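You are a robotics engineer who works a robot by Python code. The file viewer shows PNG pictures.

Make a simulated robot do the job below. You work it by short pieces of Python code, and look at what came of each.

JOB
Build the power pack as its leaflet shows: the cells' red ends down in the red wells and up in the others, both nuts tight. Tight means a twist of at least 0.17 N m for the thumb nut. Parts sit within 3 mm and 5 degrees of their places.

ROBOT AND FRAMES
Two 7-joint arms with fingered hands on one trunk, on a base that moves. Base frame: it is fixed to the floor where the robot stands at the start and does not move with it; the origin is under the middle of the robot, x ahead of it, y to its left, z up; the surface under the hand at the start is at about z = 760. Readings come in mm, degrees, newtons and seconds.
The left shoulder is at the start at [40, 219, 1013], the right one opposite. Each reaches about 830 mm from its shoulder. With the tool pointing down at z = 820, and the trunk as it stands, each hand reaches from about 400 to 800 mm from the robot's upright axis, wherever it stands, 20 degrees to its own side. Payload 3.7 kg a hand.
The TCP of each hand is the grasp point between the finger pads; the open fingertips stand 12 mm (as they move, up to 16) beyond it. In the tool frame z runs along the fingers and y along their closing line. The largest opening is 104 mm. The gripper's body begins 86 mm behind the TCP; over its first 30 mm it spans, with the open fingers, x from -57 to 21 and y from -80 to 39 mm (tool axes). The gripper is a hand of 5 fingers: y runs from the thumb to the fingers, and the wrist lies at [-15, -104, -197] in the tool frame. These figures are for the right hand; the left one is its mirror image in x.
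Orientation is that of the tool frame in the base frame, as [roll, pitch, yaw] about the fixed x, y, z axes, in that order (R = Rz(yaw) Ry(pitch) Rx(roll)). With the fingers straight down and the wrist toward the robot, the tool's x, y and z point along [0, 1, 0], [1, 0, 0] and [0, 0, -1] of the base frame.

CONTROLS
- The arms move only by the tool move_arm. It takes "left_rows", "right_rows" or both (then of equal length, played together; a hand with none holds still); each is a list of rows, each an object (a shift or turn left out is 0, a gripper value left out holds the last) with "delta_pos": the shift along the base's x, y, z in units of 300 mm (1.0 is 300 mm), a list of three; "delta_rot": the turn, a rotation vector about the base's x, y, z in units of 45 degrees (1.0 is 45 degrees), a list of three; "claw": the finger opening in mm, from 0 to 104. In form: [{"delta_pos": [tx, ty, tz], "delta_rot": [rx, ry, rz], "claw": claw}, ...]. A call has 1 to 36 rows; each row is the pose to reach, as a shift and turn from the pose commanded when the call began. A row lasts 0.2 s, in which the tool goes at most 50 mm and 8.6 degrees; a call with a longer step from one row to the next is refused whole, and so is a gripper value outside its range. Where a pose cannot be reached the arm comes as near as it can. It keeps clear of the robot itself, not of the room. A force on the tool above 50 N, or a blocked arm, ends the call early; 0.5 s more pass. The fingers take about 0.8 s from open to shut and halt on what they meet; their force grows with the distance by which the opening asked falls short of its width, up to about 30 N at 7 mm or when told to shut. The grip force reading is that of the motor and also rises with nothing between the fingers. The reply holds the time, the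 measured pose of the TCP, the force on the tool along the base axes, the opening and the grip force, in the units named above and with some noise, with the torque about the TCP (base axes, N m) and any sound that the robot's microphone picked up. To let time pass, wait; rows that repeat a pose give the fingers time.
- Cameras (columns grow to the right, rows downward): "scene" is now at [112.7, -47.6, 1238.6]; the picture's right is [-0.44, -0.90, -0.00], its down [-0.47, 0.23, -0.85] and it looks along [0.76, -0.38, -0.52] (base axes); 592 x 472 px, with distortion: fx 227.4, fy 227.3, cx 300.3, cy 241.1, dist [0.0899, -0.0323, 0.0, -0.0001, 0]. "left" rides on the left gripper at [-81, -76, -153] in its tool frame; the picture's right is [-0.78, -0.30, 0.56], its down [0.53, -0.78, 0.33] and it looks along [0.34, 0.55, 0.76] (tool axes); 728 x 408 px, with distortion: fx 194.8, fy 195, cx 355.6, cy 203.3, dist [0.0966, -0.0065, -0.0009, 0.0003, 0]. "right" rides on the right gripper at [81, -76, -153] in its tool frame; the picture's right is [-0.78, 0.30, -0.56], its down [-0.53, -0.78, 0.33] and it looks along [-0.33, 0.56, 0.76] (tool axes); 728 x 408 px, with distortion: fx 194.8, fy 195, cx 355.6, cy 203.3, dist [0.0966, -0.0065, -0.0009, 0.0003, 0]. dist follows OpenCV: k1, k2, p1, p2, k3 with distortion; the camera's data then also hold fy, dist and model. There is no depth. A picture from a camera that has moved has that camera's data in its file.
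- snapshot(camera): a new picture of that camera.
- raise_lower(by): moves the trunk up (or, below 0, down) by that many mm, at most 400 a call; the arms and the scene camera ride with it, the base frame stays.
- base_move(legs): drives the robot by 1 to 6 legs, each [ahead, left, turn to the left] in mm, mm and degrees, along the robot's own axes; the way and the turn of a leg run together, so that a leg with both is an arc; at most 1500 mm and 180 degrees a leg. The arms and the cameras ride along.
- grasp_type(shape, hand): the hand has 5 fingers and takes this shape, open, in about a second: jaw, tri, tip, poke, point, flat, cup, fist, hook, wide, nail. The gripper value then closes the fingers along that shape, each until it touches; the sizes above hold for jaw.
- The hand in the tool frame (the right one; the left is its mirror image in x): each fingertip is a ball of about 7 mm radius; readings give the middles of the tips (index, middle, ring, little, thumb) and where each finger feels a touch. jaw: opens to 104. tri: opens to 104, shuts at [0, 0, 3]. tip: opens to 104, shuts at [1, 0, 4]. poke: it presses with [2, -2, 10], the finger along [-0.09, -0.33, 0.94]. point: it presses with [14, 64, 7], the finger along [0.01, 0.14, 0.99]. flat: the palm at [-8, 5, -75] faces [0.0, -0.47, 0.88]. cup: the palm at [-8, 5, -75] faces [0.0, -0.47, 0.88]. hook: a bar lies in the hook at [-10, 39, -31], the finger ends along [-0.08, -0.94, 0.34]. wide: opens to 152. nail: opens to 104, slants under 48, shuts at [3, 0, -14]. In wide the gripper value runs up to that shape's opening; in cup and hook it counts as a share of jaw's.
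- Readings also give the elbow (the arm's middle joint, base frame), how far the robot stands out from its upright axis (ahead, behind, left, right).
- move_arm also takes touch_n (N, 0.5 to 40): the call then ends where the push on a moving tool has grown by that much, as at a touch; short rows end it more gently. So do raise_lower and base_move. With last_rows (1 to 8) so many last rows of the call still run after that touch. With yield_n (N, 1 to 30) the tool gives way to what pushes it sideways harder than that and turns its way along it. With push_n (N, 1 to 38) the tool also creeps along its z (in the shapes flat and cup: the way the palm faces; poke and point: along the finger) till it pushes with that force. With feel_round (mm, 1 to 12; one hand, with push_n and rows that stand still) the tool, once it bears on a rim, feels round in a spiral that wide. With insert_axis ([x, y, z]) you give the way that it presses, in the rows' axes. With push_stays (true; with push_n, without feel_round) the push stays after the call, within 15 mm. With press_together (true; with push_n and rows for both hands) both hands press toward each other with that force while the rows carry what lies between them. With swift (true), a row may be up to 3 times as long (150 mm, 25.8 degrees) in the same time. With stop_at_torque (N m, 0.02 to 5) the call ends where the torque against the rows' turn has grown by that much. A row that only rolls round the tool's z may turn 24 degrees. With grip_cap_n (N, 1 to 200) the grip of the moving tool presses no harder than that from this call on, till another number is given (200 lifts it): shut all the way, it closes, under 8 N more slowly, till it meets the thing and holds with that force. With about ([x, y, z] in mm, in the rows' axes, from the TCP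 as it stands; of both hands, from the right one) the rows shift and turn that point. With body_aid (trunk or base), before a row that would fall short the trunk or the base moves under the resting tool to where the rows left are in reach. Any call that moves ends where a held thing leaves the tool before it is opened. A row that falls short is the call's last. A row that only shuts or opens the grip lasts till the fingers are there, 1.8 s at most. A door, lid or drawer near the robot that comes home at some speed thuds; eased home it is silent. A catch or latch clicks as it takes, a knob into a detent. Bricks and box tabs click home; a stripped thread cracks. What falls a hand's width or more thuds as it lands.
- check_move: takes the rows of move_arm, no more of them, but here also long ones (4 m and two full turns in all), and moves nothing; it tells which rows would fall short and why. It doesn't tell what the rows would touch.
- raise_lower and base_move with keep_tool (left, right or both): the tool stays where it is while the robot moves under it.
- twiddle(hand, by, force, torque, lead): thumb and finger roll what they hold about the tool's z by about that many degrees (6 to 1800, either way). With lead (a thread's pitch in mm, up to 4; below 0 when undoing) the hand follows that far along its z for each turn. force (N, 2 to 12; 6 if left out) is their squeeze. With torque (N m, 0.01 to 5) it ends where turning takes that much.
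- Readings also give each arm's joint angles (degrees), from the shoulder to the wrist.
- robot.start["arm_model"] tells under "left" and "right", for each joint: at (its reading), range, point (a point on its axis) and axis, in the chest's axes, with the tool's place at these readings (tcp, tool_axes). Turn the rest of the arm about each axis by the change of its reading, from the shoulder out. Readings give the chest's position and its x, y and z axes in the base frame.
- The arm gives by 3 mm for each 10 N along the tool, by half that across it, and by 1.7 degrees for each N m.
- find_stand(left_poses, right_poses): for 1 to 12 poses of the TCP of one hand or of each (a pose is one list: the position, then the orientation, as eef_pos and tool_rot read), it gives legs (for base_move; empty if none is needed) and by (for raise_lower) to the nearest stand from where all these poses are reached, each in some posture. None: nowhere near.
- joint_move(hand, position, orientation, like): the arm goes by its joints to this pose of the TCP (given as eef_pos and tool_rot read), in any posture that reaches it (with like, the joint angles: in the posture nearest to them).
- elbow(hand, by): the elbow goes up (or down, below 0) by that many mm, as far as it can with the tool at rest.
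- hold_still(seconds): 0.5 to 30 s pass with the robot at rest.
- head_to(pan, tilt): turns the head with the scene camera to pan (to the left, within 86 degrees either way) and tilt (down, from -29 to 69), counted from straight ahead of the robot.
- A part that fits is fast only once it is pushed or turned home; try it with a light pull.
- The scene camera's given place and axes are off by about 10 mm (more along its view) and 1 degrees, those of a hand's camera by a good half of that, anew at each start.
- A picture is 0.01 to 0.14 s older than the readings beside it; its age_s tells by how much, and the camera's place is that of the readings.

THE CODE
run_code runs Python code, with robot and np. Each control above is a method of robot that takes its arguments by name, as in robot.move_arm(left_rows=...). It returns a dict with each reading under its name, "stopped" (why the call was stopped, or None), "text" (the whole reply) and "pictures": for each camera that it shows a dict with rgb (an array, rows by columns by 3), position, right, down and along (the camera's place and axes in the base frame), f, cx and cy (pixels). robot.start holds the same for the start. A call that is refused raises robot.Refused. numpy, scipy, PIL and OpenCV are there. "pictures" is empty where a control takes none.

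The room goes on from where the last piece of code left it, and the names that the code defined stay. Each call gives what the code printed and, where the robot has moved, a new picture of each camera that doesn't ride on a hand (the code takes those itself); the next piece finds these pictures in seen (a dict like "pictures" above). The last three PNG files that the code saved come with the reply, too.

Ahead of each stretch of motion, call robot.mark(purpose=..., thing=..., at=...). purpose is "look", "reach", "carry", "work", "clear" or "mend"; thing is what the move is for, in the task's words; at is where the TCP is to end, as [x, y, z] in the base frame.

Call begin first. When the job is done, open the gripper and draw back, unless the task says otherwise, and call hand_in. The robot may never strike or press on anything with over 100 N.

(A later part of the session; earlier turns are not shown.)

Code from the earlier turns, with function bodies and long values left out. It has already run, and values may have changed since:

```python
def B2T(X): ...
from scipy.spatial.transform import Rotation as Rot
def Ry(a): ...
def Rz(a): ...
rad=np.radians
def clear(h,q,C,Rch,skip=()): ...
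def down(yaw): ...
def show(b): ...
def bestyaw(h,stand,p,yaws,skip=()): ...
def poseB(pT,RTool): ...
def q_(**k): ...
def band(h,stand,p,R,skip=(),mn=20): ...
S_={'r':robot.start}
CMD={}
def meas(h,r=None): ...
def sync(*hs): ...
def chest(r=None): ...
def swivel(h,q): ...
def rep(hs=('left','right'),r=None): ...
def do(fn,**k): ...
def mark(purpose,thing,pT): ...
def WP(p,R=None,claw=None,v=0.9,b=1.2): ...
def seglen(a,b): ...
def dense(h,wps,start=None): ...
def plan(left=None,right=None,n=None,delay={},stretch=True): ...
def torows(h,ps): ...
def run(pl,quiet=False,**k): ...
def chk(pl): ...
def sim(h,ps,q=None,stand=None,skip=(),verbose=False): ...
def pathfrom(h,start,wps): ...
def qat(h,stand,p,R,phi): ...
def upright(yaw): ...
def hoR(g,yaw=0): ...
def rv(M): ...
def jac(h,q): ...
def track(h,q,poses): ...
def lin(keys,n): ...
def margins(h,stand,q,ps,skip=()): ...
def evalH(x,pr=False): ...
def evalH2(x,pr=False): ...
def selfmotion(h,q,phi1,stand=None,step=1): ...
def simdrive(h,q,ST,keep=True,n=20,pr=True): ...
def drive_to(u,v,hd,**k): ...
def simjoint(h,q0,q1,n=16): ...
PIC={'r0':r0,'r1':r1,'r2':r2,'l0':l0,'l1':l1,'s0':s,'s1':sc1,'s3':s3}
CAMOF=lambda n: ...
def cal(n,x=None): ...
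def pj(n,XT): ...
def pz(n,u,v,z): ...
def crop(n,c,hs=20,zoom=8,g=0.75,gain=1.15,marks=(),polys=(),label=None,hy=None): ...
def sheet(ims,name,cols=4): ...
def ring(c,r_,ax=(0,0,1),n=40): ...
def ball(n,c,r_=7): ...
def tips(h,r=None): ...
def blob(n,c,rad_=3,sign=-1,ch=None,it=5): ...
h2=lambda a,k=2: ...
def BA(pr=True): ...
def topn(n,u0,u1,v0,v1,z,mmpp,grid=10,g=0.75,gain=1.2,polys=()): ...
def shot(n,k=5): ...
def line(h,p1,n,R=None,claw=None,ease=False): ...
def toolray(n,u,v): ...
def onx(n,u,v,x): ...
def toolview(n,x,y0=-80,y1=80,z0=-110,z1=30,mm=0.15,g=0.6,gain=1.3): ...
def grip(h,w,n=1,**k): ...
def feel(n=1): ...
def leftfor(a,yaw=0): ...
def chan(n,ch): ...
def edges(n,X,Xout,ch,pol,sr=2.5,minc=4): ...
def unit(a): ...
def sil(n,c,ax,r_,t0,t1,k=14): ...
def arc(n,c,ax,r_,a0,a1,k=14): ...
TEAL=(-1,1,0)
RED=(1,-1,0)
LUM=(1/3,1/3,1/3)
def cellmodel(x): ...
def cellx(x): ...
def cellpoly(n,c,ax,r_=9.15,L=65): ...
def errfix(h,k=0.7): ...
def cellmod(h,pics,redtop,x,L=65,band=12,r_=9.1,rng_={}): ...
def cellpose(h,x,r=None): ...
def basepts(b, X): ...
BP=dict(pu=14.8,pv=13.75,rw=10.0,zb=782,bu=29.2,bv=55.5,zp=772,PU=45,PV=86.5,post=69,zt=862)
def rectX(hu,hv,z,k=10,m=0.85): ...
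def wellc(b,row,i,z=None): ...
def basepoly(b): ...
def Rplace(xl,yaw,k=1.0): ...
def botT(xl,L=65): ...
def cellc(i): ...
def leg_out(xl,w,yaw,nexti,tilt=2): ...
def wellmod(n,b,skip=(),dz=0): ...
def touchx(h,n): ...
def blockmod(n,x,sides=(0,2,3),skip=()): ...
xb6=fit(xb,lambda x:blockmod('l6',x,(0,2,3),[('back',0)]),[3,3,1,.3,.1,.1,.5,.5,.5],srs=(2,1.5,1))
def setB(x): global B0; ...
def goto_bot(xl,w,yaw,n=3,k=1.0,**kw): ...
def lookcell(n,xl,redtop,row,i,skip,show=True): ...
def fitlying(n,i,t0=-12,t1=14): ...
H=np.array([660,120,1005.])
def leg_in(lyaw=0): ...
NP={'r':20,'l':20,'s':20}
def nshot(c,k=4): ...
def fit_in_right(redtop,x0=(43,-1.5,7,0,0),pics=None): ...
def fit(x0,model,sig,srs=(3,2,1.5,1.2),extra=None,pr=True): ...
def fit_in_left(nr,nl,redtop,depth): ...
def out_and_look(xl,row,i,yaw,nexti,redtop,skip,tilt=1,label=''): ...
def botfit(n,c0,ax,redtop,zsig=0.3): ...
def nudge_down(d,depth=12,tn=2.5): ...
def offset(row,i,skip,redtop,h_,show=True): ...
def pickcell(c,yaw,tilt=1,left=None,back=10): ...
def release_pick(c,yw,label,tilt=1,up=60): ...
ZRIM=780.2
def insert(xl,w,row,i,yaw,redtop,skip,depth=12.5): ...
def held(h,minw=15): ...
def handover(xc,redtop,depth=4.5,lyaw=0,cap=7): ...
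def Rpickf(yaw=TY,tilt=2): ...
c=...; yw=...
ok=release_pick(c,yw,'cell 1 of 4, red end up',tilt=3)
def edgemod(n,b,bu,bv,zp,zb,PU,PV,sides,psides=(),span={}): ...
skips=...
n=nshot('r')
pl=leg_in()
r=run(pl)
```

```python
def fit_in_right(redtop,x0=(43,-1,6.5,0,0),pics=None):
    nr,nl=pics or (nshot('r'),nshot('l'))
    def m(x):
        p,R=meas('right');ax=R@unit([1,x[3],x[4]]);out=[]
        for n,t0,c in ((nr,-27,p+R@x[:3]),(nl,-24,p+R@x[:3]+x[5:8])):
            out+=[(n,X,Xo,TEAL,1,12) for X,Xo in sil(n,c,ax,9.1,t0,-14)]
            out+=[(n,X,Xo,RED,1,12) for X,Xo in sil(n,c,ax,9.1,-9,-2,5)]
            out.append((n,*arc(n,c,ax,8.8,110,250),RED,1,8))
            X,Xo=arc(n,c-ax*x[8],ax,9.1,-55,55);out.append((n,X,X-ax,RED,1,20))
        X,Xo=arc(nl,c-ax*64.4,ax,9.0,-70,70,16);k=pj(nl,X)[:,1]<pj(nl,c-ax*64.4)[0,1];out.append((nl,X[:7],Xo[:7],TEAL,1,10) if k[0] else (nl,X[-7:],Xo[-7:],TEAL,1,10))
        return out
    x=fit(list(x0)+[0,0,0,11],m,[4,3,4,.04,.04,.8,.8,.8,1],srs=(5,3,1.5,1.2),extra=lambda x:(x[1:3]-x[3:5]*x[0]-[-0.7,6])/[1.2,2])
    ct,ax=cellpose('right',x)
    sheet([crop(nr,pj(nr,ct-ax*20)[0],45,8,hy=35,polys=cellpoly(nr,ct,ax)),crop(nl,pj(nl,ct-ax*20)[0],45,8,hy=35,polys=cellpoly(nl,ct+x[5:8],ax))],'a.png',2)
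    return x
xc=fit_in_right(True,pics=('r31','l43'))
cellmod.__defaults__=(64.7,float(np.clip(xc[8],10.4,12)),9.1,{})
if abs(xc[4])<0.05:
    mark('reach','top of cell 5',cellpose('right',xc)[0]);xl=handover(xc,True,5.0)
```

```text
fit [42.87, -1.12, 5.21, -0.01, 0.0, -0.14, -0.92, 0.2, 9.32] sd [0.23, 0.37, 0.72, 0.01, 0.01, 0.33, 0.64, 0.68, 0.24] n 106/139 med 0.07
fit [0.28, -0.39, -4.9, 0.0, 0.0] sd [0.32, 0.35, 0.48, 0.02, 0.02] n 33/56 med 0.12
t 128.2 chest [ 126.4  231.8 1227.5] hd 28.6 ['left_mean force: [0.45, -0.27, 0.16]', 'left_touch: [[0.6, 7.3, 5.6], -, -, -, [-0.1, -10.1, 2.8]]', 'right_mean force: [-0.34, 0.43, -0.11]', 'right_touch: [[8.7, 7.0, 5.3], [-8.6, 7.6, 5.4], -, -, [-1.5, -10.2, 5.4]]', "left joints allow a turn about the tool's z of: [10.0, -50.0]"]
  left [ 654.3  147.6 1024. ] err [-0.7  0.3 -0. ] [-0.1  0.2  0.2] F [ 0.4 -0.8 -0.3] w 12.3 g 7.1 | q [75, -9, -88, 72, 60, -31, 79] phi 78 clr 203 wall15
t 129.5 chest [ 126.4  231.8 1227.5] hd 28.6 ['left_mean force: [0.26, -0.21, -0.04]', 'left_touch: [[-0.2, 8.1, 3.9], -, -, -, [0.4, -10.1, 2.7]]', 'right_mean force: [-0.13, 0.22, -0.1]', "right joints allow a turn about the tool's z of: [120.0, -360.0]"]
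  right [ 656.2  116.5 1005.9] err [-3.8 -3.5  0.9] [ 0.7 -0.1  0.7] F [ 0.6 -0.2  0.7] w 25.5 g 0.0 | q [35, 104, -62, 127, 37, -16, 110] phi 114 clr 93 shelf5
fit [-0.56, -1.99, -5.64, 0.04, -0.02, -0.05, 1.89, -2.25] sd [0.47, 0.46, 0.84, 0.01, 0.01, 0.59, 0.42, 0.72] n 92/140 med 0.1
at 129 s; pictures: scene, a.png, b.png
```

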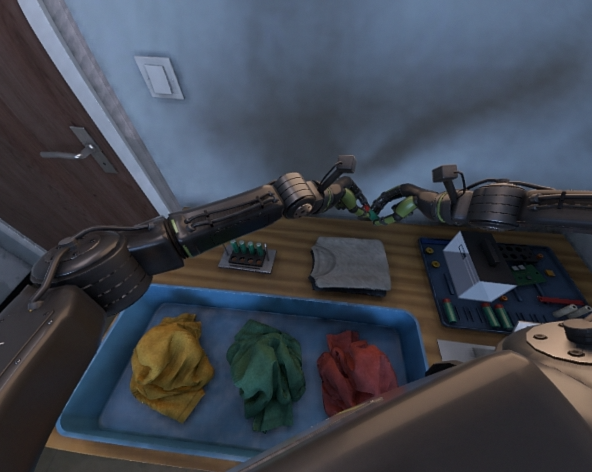

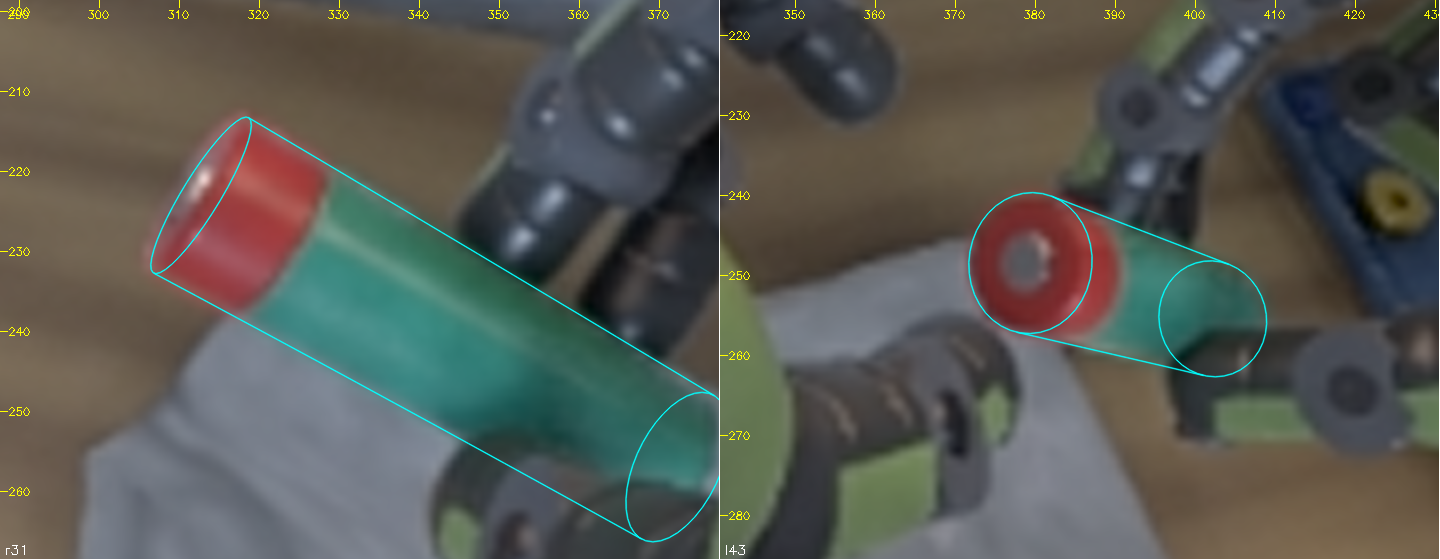

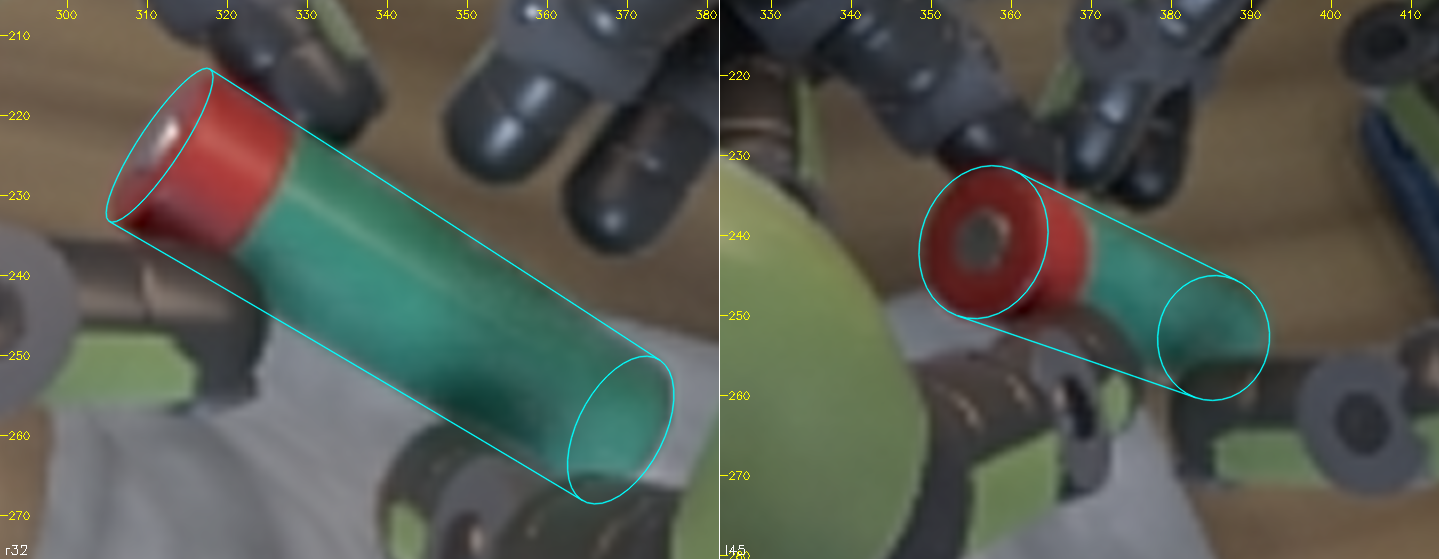

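```python
cellmod.__defaults__=(64.7,9.4,9.1,{})
def basefit(n,skip,sides=(2,3),psides=(2,3),vmax=None,pr=True):
    def m(x):
        sp={}
        if vmax is not None:
            sp={2:slice(0,max(3,int((np.linspace(-.9,.9,14)*56<vmax).sum()))),6:slice(0,max(3,int((np.linspace(-.9,.9,14)*88.4<vmax-8).sum())))}
        sp[3]=slice(0,5)
        return blockmod(n,np.r_[x,780.6,14.87,14.01,9.72,30,56],(),skip)+edgemod(n,x,30,56,771,780.6,46.3,88.4,sides,psides,sp)
    return fit([635.6,482.1,-0.72],m,[2,2,.15],srs=(2.5,1.5,1),pr=pr)
BK=[('back',i) for i in range(4)]
def lookcell(n,xl,redtop,row,i,skip,show=True):
    shot(n)
    x=fit(xl,lambda x:cellmod('left',[n],redtop,x),[0.5,0.5,0.4,.1,.1],srs=(3,2,1.2))
    y=basefit(n,skip,vmax=14*(3-2*i))
    ct,ax=cellpose('left',x);w=wellc(y,row,i);print('bottom-well',ct-ax*65-w,'axis',ax*100)
    if show: sheet([crop(n,pj(n,ct-ax*65)[0]+[20,0],70,9,hy=50,polys=cellpoly(n,ct,ax)+[pj(n,P_) for P_ in basepoly(y)[4:10]])],'a.png',1)
    return x,w
def offset(row,i,skip,redtop,h_,show=True):
    n=nshot('l',6);y=basefit(n,skip,vmax=14*(3-2*i));w=wellc(y,row,i)
    ct,ax=cellpose('left',xl);cb=botfit(n,w+[0,0,h_],ax,redtop,0.05);print('offset',cb[:3]-w)
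    if show: sheet([crop(n,pj(n,w)[0],20,18,hy=16,g=0.55,gain=1.5,polys=[pj(n,ring(cb[:3],cb[3],ax)),pj(n,ring(w,9.73))]),crop(n,pj(n,w)[0],20,18,hy=16,g=0.55,gain=1.5)],'a.png',2)
    return cb[:3]-w
B0=np.array([635.6,482.1,-0.72]);sync('right')
skip=BK+[('front',0)]
xl,w=out_and_look(xl,'front',0,-43,5,True,skip,tilt=1,label='cell 1 of 4, red end up, to its well')
c,yw=fitlying(nshot('r'),5,-8,12)
```

```text
sim left 18 rows: clr 109 bin16 @16 lim 14@0 err 0.1 dq 14 end [68, 16, -83, 54, 101, -49, -46] phi 80
 sim right 18 rows: clr 33 cover15 @17 lim 14@4 err 0.0 dq 7 end [22, 101, -84, 106, 47, -61, 154] phi 146
t 134.1 chest [ 124.8  231.  1228.3] hd 28.6 ['left_touch: [[-0.4, 9.0, 3.8], -, -, -, [0.5, -9.9, 2.4]]', "left joints allow a turn about the tool's z of: [20.0, -20.0]", "right joints allow a turn about the tool's z of: [70.0, -80.0]"]
  left [621.3 522.2 855.3] err [-1.8 -1.   1.3] [0.1 0.2 0.3] F [ 0.5  0.  -0.9] w 12.3 g 6.8 | q [68, 17, -83, 55, 101, -49, -45] phi 80 clr 111 bin16
  right [ 535.7 -268.2  813.1] err [-1.3  0.9 -1.4] [-0.   0.4 -0.4] F [-0.2 -0.6 -0.2] w 22.6 g 0.0 | q [20, 101, -82, 105, 47, -61, 154] phi 146 clr 34 cover15
fit [1.23, -2.09, -6.14, 0.03, -0.01] sd [0.25, 0.27, 0.34, 0.01, 0.01] n 54/70 med 0.09
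fit [635.71, 483.41, -0.73] sd [0.13, 0.17, 0.13] n 78/89 med 0.14
bottom-well [-0.8 -1.7 15.7] axis [  0.1   1.3 100. ]
fit [-267.84, 1.69] sd [0.26, 1.32] n 24/28 med 0.09
at 134 s; pictures: scene, a.png
```

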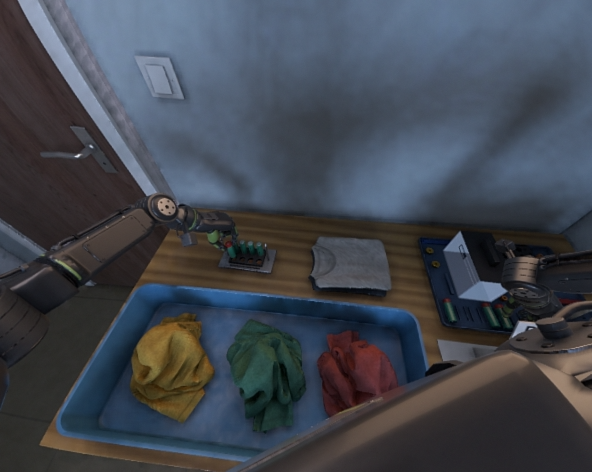

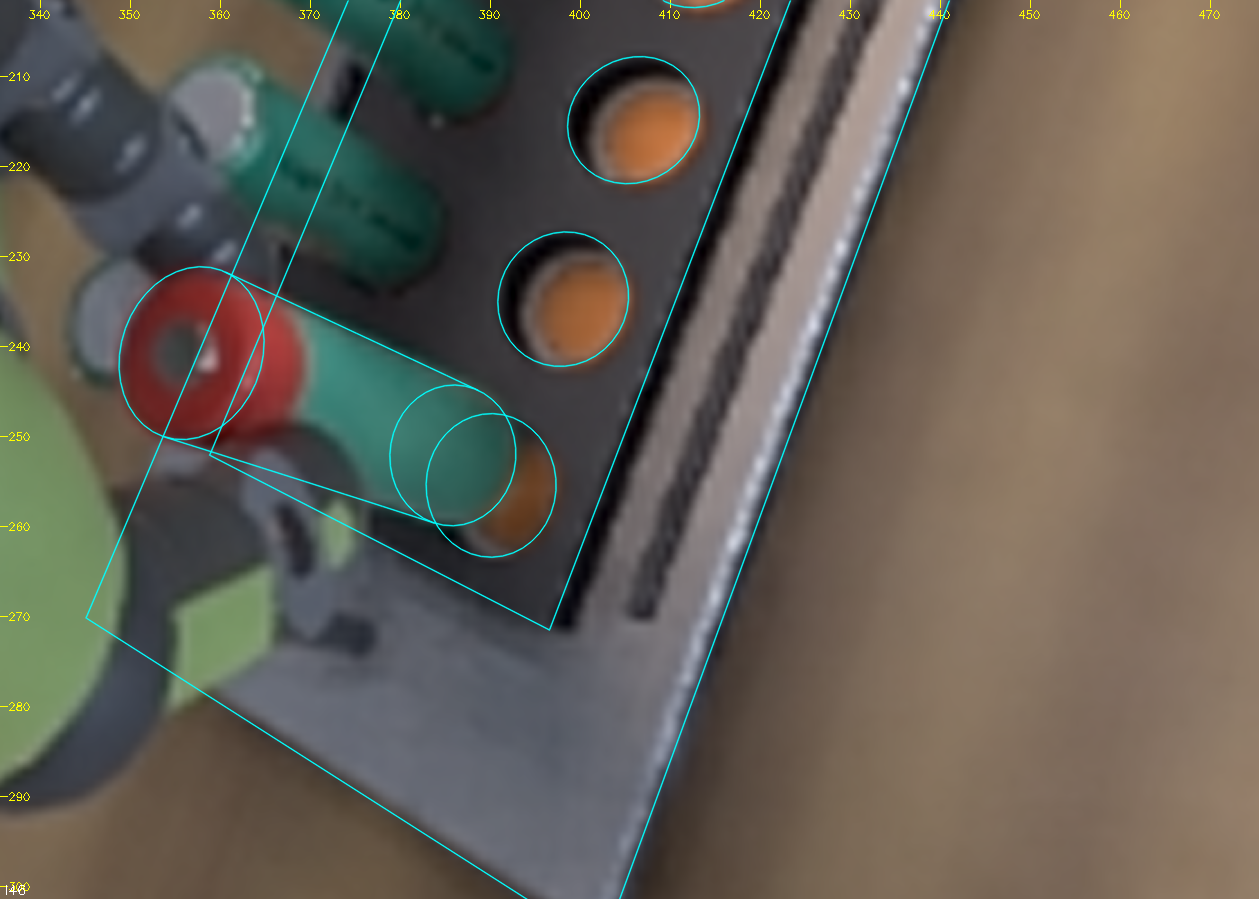

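```python
def insert(xl,w,row,i,yaw,redtop,skip,depth=12.5):
    goto_bot(xl,w*[1,1,0]+[0,0,ZRIM+2.3],yaw,quiet=True)
    ct,ax=cellpose('left',xl);h_=0.6*((ct-ax*65)[2]-ZRIM)+0.4*2.3
    d=offset(row,i,skip,redtop,h_)
    if np.hypot(d[0],d[1])>1.3:
        run(line('left',CMD['left'][0]-[d[0],d[1],0],1),quiet=True)
        d=offset(row,i,skip,redtop,h_)
    p0,R=CMD['left'];z0=meas('left')[0][2]
    ps=[(p0+[-d[0],-d[1],-0.3],R,None)]+[(p0+[-d[0],-d[1],-z],R,None) for z in np.linspace(0,h_+depth,5)[1:]]
    r=run({'left':ps},touch_n=2.2);dep=z0-meas('left')[0][2]-h_;print('depth in well %.1f'%dep)
    n=nshot('l');sheet([crop(n,(375,245),50,12,hy=35)],'b.png',1)
    return dep
mark('carry','cell 1 of 4, red end up, into its well',CMD['left'][0]-[0,0,21])
dep=insert(xl,w,'front',0,-43,True,skip,7)
```

```text
fit [636.99, 482.67, -0.74] sd [0.13, 0.16, 0.13] n 78/89 med 0.13
fit [623.46, 524.97, 782.84, 9.01] sd [0.25, 0.18, 0.05, 0.13] n 33/36 med 0.07
offset [0.8 0.1 2.2]
STOPPED: stopped in row 5 (left hand): the force on the tool changed by as much as was asked; the commanded pose now lies on the row's line, as far along as the tool got
t 136.7 chest [ 124.7  230.9 1228.3] hd 28.6 ['left_touch: [[0.7, 6.6, 4.7], -, -, -, [-1.3, -11.1, 2.6]]', "left joints allow a turn about the tool's z of: [20.0, -20.0]", "stopped in row 5 (left hand): the force on the tool changed by as much as was asked; the commanded pose now lies on the row's line, as far along as the tool got"]
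  left [623.2 523.4 837.5] err [0. 0. 0.] [0. 0. 0.] F [-0.5  0.4  0.3] w 14.2 g 7.1 | q [67, 15, -83, 52, 100, -49, -47] phi 80 clr 95 bin16
depth in well 1.6
at 137 s; pictures: scene, a.png, b.png
```

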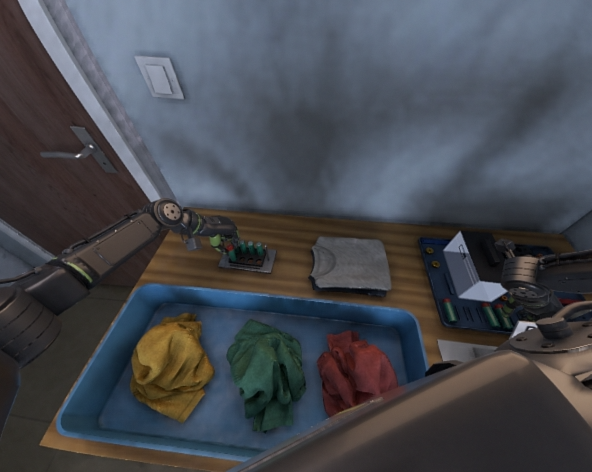

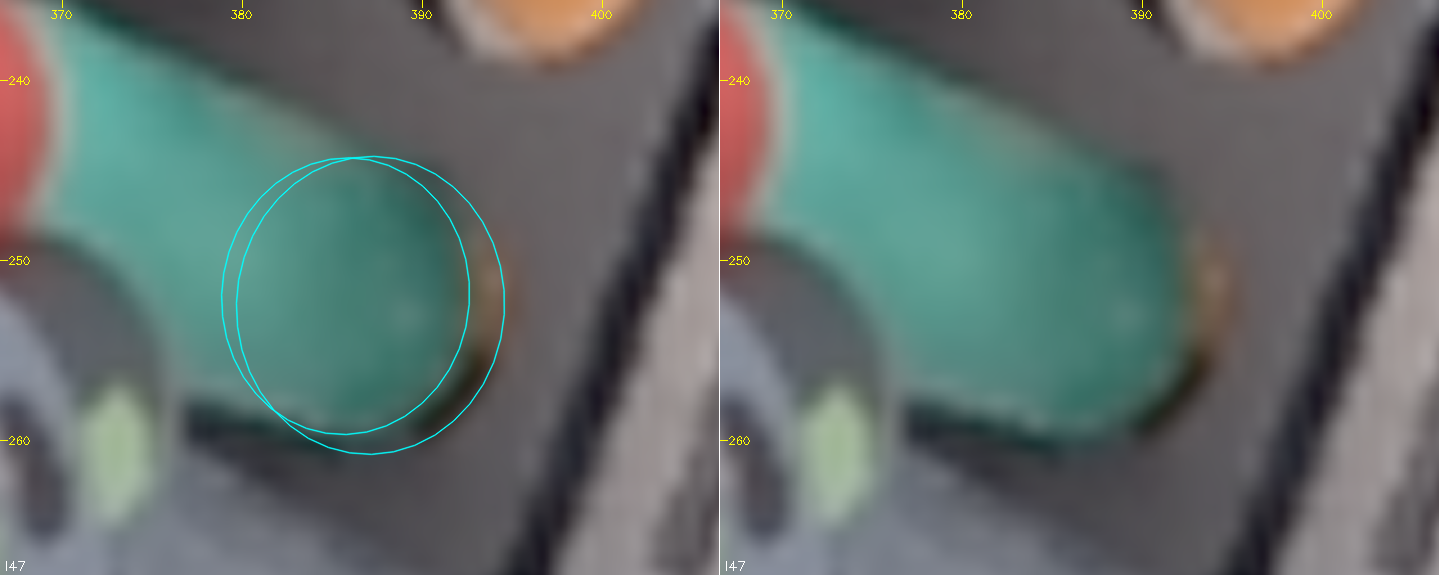

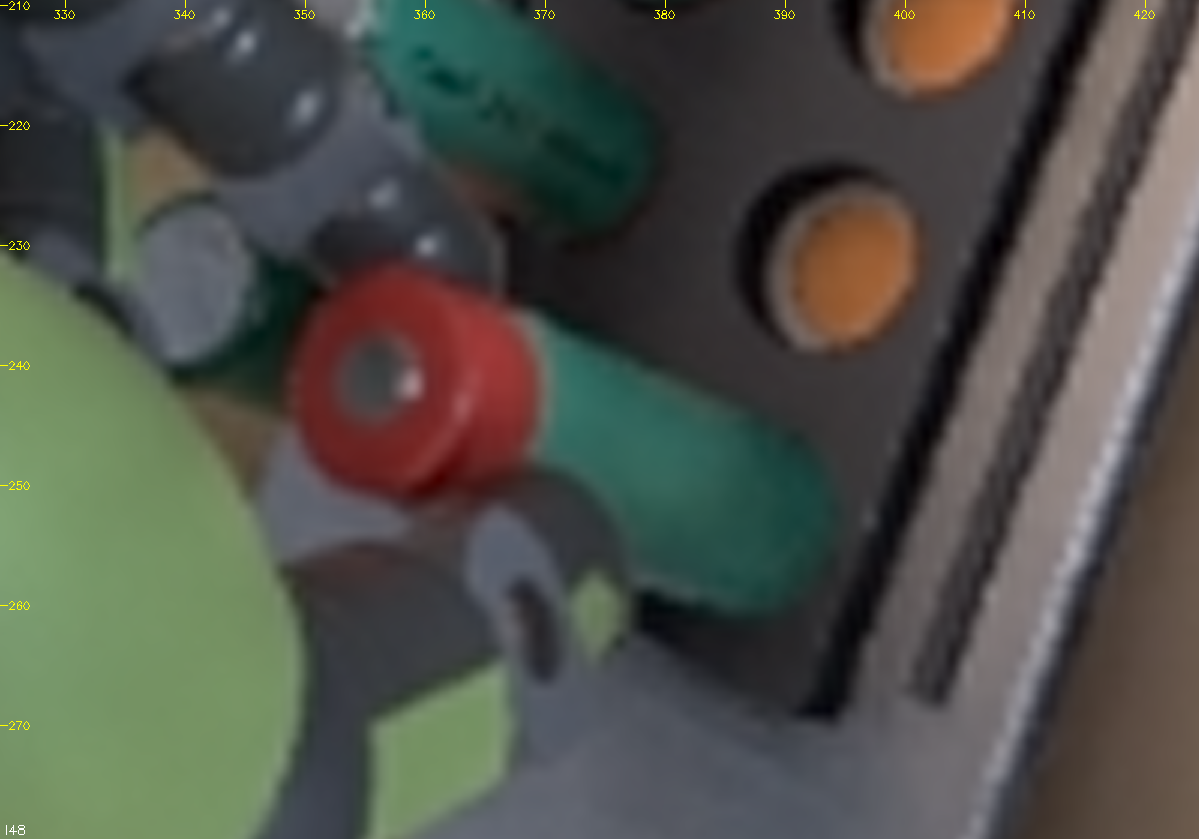

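```python
d=offset('front',0,skip,True,0.4);print(S_['r']['left_fingertips'])
```

```text
fit [636.2, 482.29, -0.74] sd [0.12, 0.16, 0.13] n 78/89 med 0.13
fit [618.66, 523.91, 781.01, 9.03] sd [0.27, 0.18, 0.05, 0.13] n 32/36 med 0.12
offset [-3.2 -0.6  0.4]
[[-1.0, 11.5, 4.2], [9.6, -2.5, -57.9], [25.2, -4.0, -65.2], [37.0, -6.0, -71.1], [-1.5, -16.0, 1.8]]
at 137 s; pictures: a.png
```

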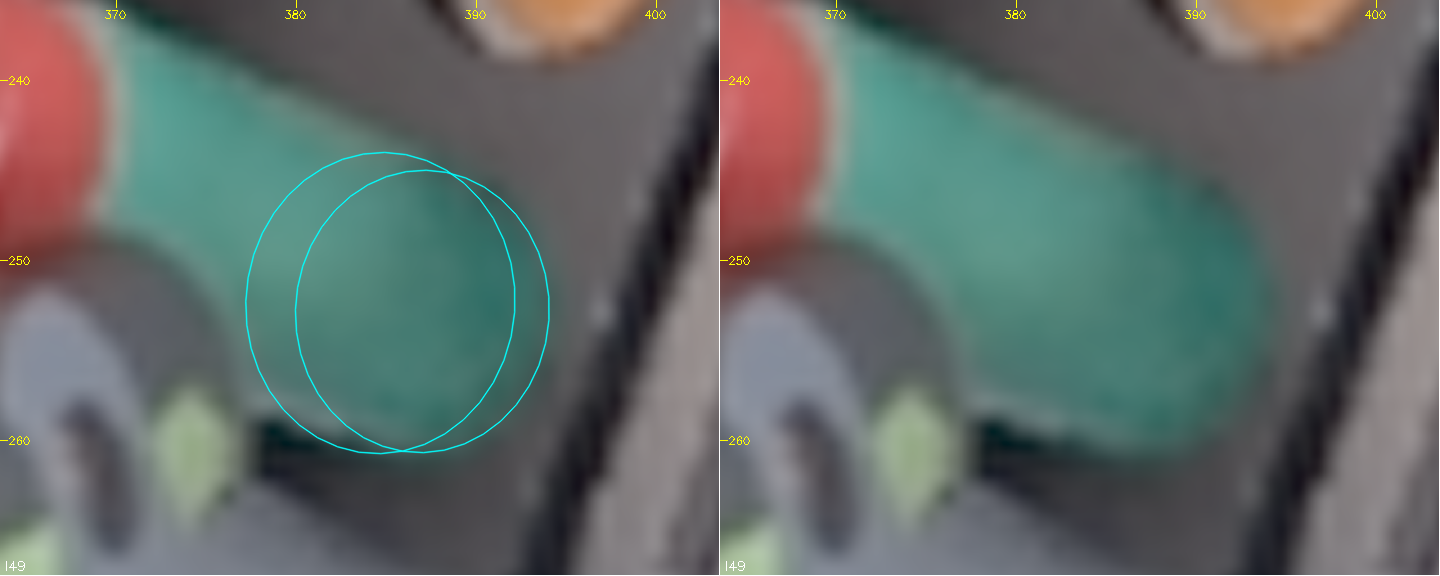

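```python
LEAN=0
def Rplace(xl,yaw,k=1.0):
    a=unit([-xl[3]*k,-xl[4]*k,-1]);R=down(yaw);t=unit(np.array([0,0,1.])-np.tan(rad(LEAN))*R[:,1]);w=np.cross(R@a,t)
    return Rot.from_rotvec(w/max(np.linalg.norm(w),1e-9)*np.arcsin(np.linalg.norm(w))).as_matrix()@R
LEAN=4.5
mark('mend','cell 1 of 4, red end up, into its well',CMD['left'][0]-[0,0,5])
w=wellc(B0,'front',0)
goto_bot(xl,w*[1,1,0]+[0.5,0,ZRIM+2.3],-43,n=2)
NP['l']+=1;xl,w=lookcell('l%d'%NP['l'],xl,True,'front',0,skip,show=False);print(S_['r']['left_fingertips'][0],S_['r']['left_fingertips'][4])
ct,ax=cellpose('left',xl);h_=(ct-ax*65)[2]-ZRIM
d=offset('front',0,skip,True,h_+1)
```

```text
t 137.6 chest [ 124.5  231.2 1228.3] hd 28.6 ['left_touch: [[-0.1, 6.8, 4.5], -, -, -, [-0.7, -11.7, 2.6]]', "left joints allow a turn about the tool's z of: [30.0, -20.0]"]
  left [618.2 523.6 841. ] err [-0.8 -1.4 -0.4] [ 0.1 -0.1 -0.2] F [ 0.1  0.5 -0.5] w 14.4 g 6.9 | q [64, 18, -80, 56, 102, -46, -50] phi 78 clr 87 bin16
fit [0.46, -3.06, -5.54, 0.01, -0.0] sd [0.25, 0.27, 0.34, 0.01, 0.01] n 49/70 med 0.06
fit [636.32, 482.73, -0.73] sd [0.14, 0.17, 0.13] n 77/89 med 0.13
bottom-well [-2.5 -3.1  0.9] axis [-5.3  7.  99.6]
[-1.1, 11.4, 4.1] [-1.2, -16.1, 2.6]
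fit [636.32, 482.74, -0.73] sd [0.14, 0.17, 0.13] n 77/89 med 0.12
fit [619.14, 521.76, 782.9, 8.97] sd [0.3, 0.18, 0.05, 0.13] n 32/36 med 0.16
offset [-2.9 -3.2  2.3]
at 138 s; pictures: scene, a.png
```

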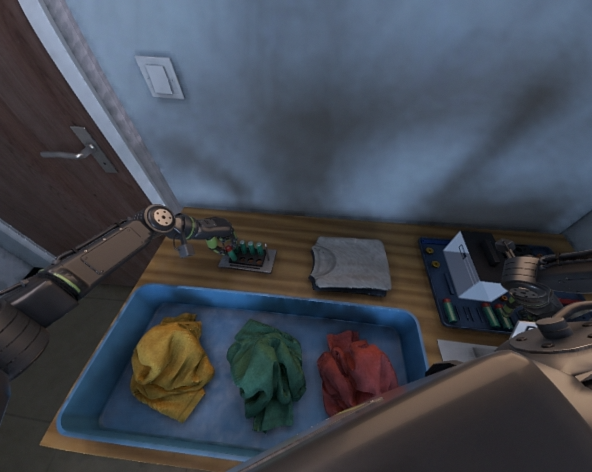

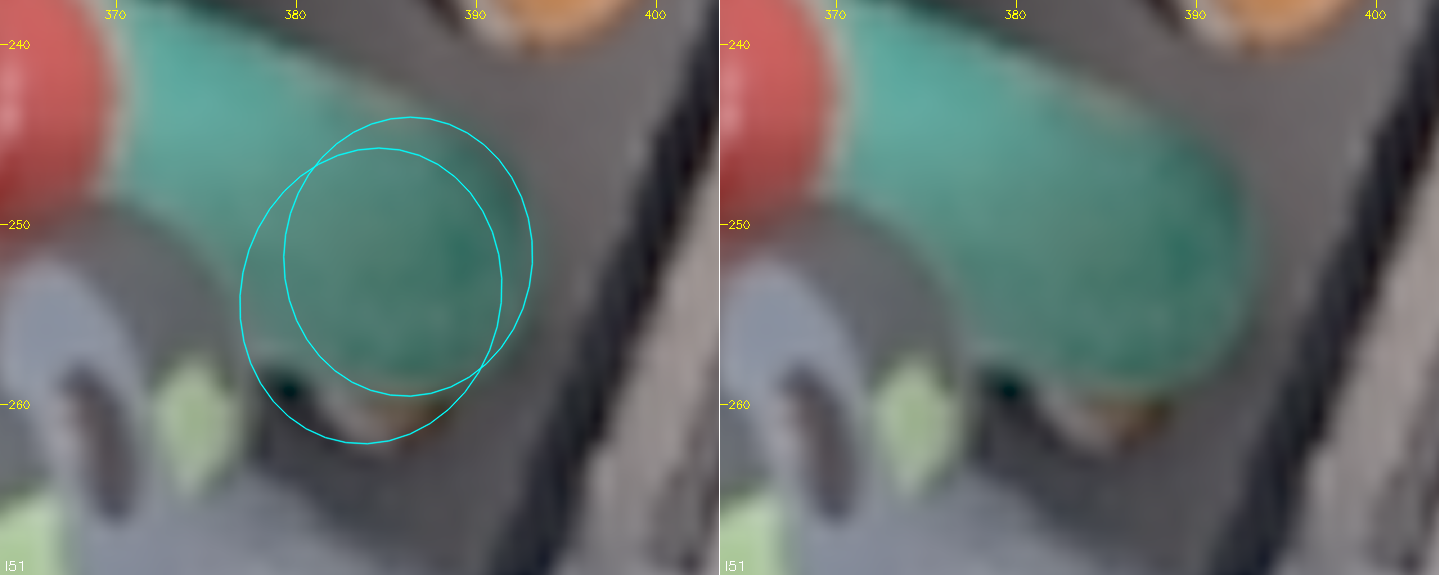

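```python
p0,R=CMD['left']
run({'left':[(p0+[0.8,0.9,1.2],R,None),(p0+[2.7,3.2,1.2],R,None)]},quiet=True)
ct,ax=cellpose('left',xl);h_=(ct-ax*65)[2]-ZRIM;print(h_,meas('left')[0])
d=offset('front',0,skip,True,h_+0.5)
```

```text
1.7920304818809427 [620.5 528.4 841.5]
fit [636.01, 482.92, -0.71] sd [0.13, 0.17, 0.13] n 78/89 med 0.11
fit [624.3, 525.21, 782.9, 9.01] sd [0.26, 0.18, 0.05, 0.13] n 33/36 med 0.11
offset [2.6 0.1 2.3]
at 138 s; pictures: scene, a.png
```

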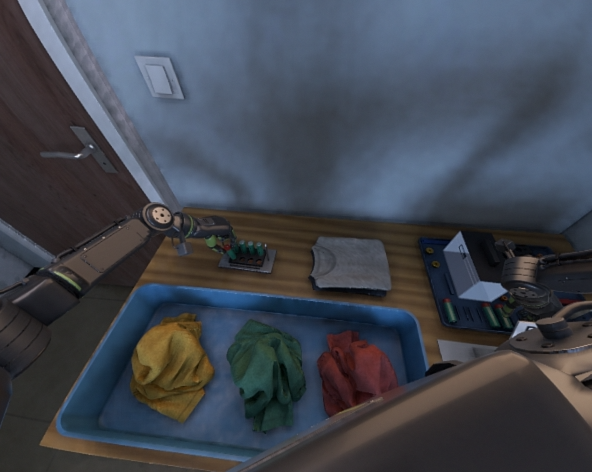

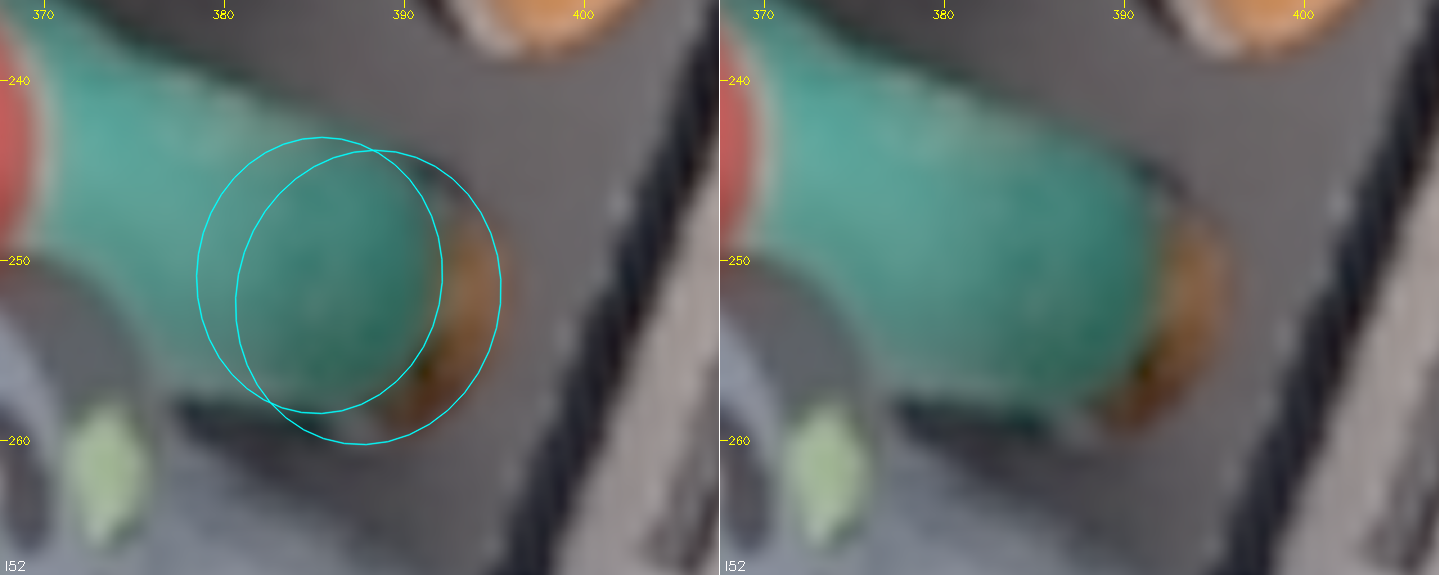

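```python
def slant_in(d,h_,yaw,depth=8,lead=0.9,drag=1.8,tn=2.5):
    """d: present offset; foot starts `lead` on its high side and is drawn toward the low edge while it passes the rim"""
    p0,R=CMD['left'];z0=meas('left')[0][2];yv=down(yaw)[:,1];c=p0-[d[0],d[1],0]
    ps=[(c+yv*lead-[0,0,max(0,h_-1.5)],R,None),(c+yv*(lead-drag*0.5)-[0,0,h_+0.3],R,None),(c+yv*(lead-drag)-[0,0,h_+2],R,None),(c+yv*(lead-drag)-[0,0,h_+2+(depth-2)/2],R,None),(c+yv*(lead-drag*0.7)-[0,0,h_+depth],R,None)]
    r=run({'left':ps},touch_n=tn);dep=z0-meas('left')[0][2]-h_;print('depth in well %.1f'%dep)
    n=nshot('l');sheet([crop(n,(375,245),50,12,hy=35)],'b.png',1);return dep
run(line('left',CMD['left'][0]+[-2.0,-0.8,0.3],1),quiet=True)
ct,ax=cellpose('left',xl);h_=(ct-ax*65)[2]-ZRIM;print(h_)
d=offset('front',0,skip,True,2.3)
if abs(d[:2]@down(-43)[:2,0])<1.0: dep=slant_in(d,2.3,-43)
```

```text
3.0884718038538495
fit [636.26, 483.29, -0.72] sd [0.14, 0.17, 0.13] n 78/89 med 0.12
fit [623.37, 524.21, 782.91, 8.99] sd [0.26, 0.18, 0.05, 0.13] n 33/36 med 0.15
offset [ 1.4 -1.3  2.3]
STOPPED: stopped in row 5 (left hand): the force on the tool changed by as much as was asked; the commanded pose now lies on the row's line, as far along as the tool got
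t 140.3 chest [ 124.7  231.  1228.3] hd 28.6 ['left_touch: [[0.9, 8.1, 3.6], -, -, -, [-0.3, -10.7, 2.3]]', "left joints allow a turn about the tool's z of: [30.0, -20.0]", "stopped in row 5 (left hand): the force on the tool changed by as much as was asked; the commanded pose now lies on the row's line, as far along as the tool got"]
  left [615.8 529.  839.3] err [0. 0. 0.] [0. 0. 0.] F [ 0.8 -0.1  0.7] w 13.1 g 6.7 | q [64, 19, -79, 55, 102, -47, -52] phi 77 clr 85 bin16
depth in well 1.2
at 140 s; pictures: scene, a.png, b.png
```

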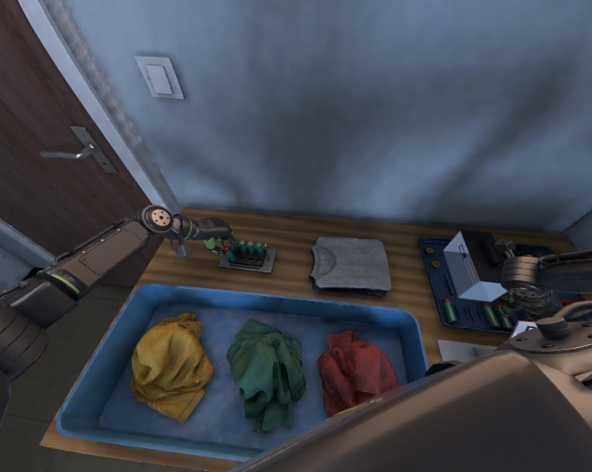

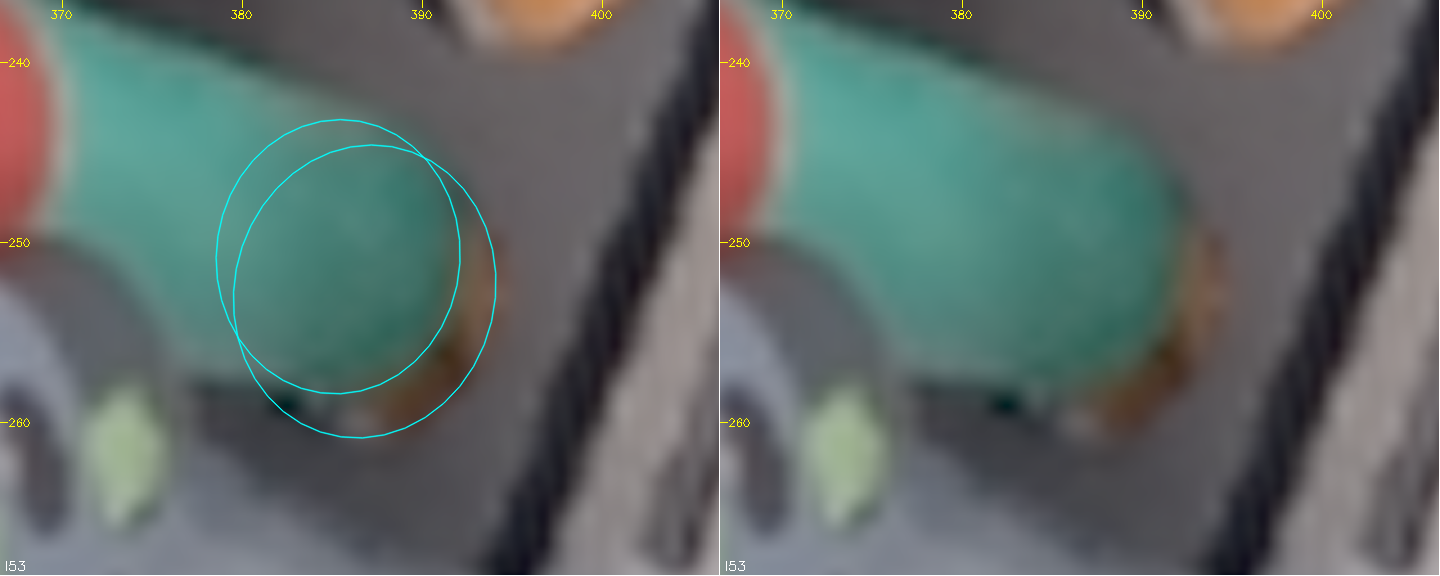

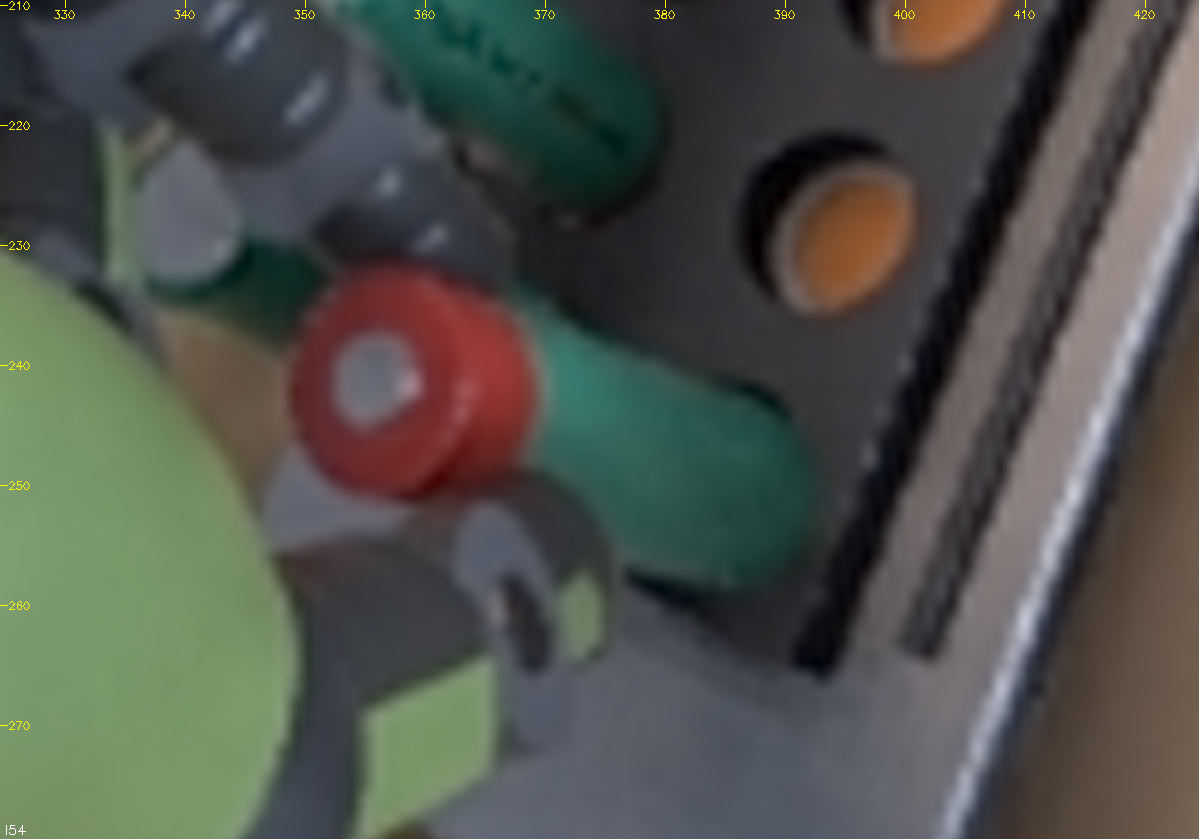

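```python
d=offset('front',0,skip,True,0.7)
for k in ('l47','l49','l51','l52','l53','l55'):
    p,R=meas('left',PIC[k]['read']);print(k,p,PIC[k]['read']['left_joint angles'])
```

```text
fit [635.09, 483.78, -0.72] sd [0.14, 0.17, 0.13] n 78/89 med 0.12
fit [617.9, 527.22, 781.31, 9.03] sd [0.31, 0.19, 0.05, 0.13] n 33/36 med 0.07
offset [-2.9  1.2  0.7]
l47 [623.5 524.3 841.3] [67.3, 15.3, -83.4, 52.3, 100.5, -49.0, -46.4]
l49 [623.2 523.4 837.5] [66.8, 15.0, -83.2, 51.9, 100.3, -48.7, -46.7]
l51 [618.2 523.6 841. ] [64.4, 18.5, -80.3, 55.9, 102.2, -46.5, -50.3]
l52 [620.5 528.4 841.5] [64.5, 18.0, -79.7, 54.4, 102.7, -47.2, -51.4]
l53 [619.  527.1 842.8] [64.6, 18.4, -79.9, 55.4, 102.4, -47.0, -50.8]
l55 [615.8 529.  839.3] [63.9, 18.7, -79.4, 55.2, 102.4, -47.1, -51.5]
at 140 s; pictures: a.png
```

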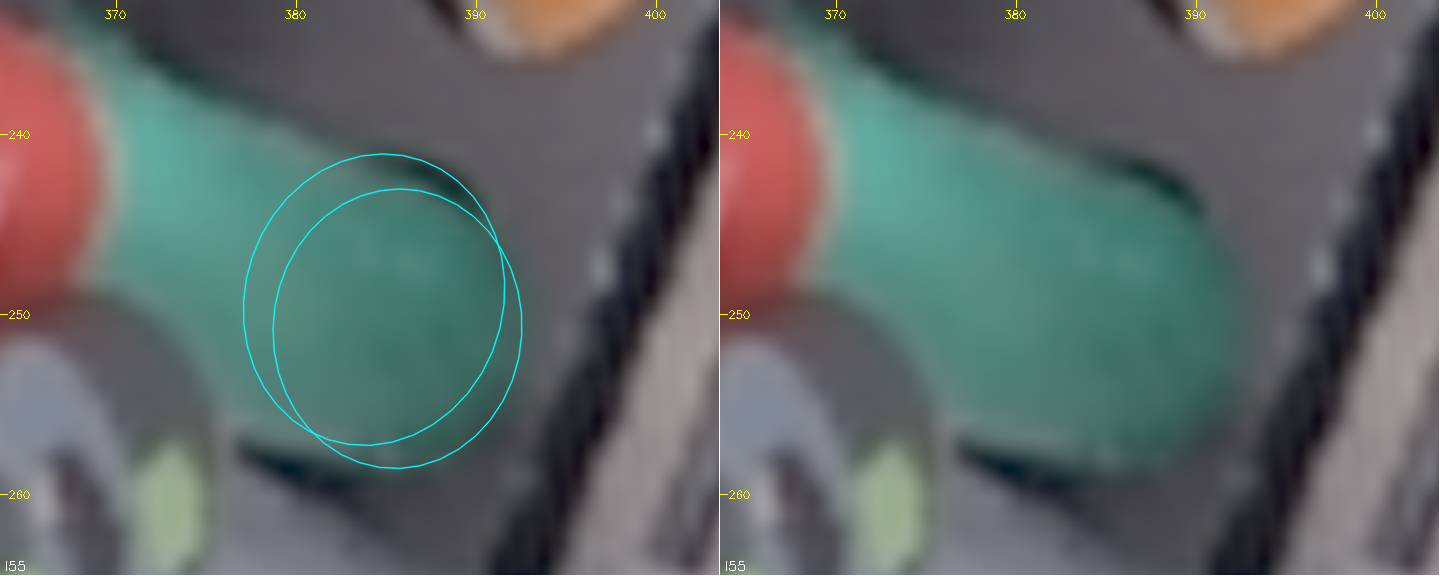

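```python
def basefit4(n,skip,sides=(2,3),psides=(2,3),vmax=None,pr=True,zs=3):
    def m(x):
        sp={}
        if vmax is not None:
            sp={2:slice(0,max(3,int((np.linspace(-.9,.9,14)*56<vmax).sum()))),6:slice(0,max(3,int((np.linspace(-.9,.9,14)*88.4<vmax-8).sum())))}
        sp[3]=slice(0,5);dz=x[3]
        return blockmod(n,np.r_[x[:3],780.6+dz,14.87,14.01,9.72,30,56],(),skip)+edgemod(n,x[:3],30,56,771+dz,780.6+dz,46.3,88.4,sides,psides,sp)
    return fit([635.6,482.1,-0.72,0],m,[2,2,.15,zs],srs=(2.5,1.5,1),pr=pr)
for k in ('l46','l47','l48','l49','l51','l52','l53','l54','l55'):
    p,R=meas('left',PIC[k]['read']);y=basefit4(k,skip,vmax=70,pr=False);print(k,p,np.round(y,2),'corrected TCP',p-[y[0]-635.6,y[1]-482.1,y[3]])
```

```text
l46 [621.3 522.2 855.3] [636.  483.3  -0.8  -0.5] corrected TCP [620.9 521.  855.8]
l47 [623.5 524.3 841.3] [637.1 482.6  -0.8  -0.3] corrected TCP [622.  523.8 841.6]
l48 [623.2 523.4 837.5] [636.  482.4  -0.8   0.4] corrected TCP [622.8 523.  837.1]
l49 [623.2 523.4 837.5] [636.  482.4  -0.8   0.5] corrected TCP [622.8 523.  837. ]
l51 [618.2 523.6 841. ] [636.6 482.5  -0.7  -0.5] corrected TCP [617.2 523.2 841.5]
l52 [620.5 528.4 841.5] [636.3 482.7  -0.7  -0.5] corrected TCP [619.8 527.8 842. ]
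l53 [619.  527.1 842.8] [636.6 483.   -0.8  -0.6] corrected TCP [618.  526.1 843.4]
l54 [615.8 529.  839.3] [635.7 483.3  -0.7  -1.1] corrected TCP [615.7 527.8 840.4]
l55 [615.8 529.  839.3] [635.7 483.3  -0.7  -1.1] corrected TCP [615.7 527.8 840.4]
at 140 s; pictures: none, as the robot has not moved
```

```python
import inspect
print(skip,xl,LEAN)
d=offset('front',0,skip,True,0.7)
n='l%d'%NP['l']
y=basefit4(n,skip,vmax=42)
print(CMD['left'][0],meas('left')[0])
sheet([crop(n,(364,230),150,4,hy=110,g=0.6,gain=1.3)],'b.png',1)
```

```text
[('back', 0), ('back', 1), ('back', 2), ('back', 3), ('front', 0)] [ 0.5 -3.1 -5.5  0.  -0. ] 4.5
fit [635.07, 483.79, -0.71] sd [0.14, 0.17, 0.13] n 78/89 med 0.12
fit [617.92, 527.19, 781.31, 9.03] sd [0.3, 0.19, 0.05, 0.13] n 33/36 med 0.13
offset [-2.8  1.2  0.7]
fit [635.64, 483.3, -0.72, -1.06] sd [0.5, 0.47, 0.13, 0.92] n 78/89 med 0.11
[615.8 529.  839.3] [615.8 529.  839.3]
at 140 s; pictures: a.png, b.png
```

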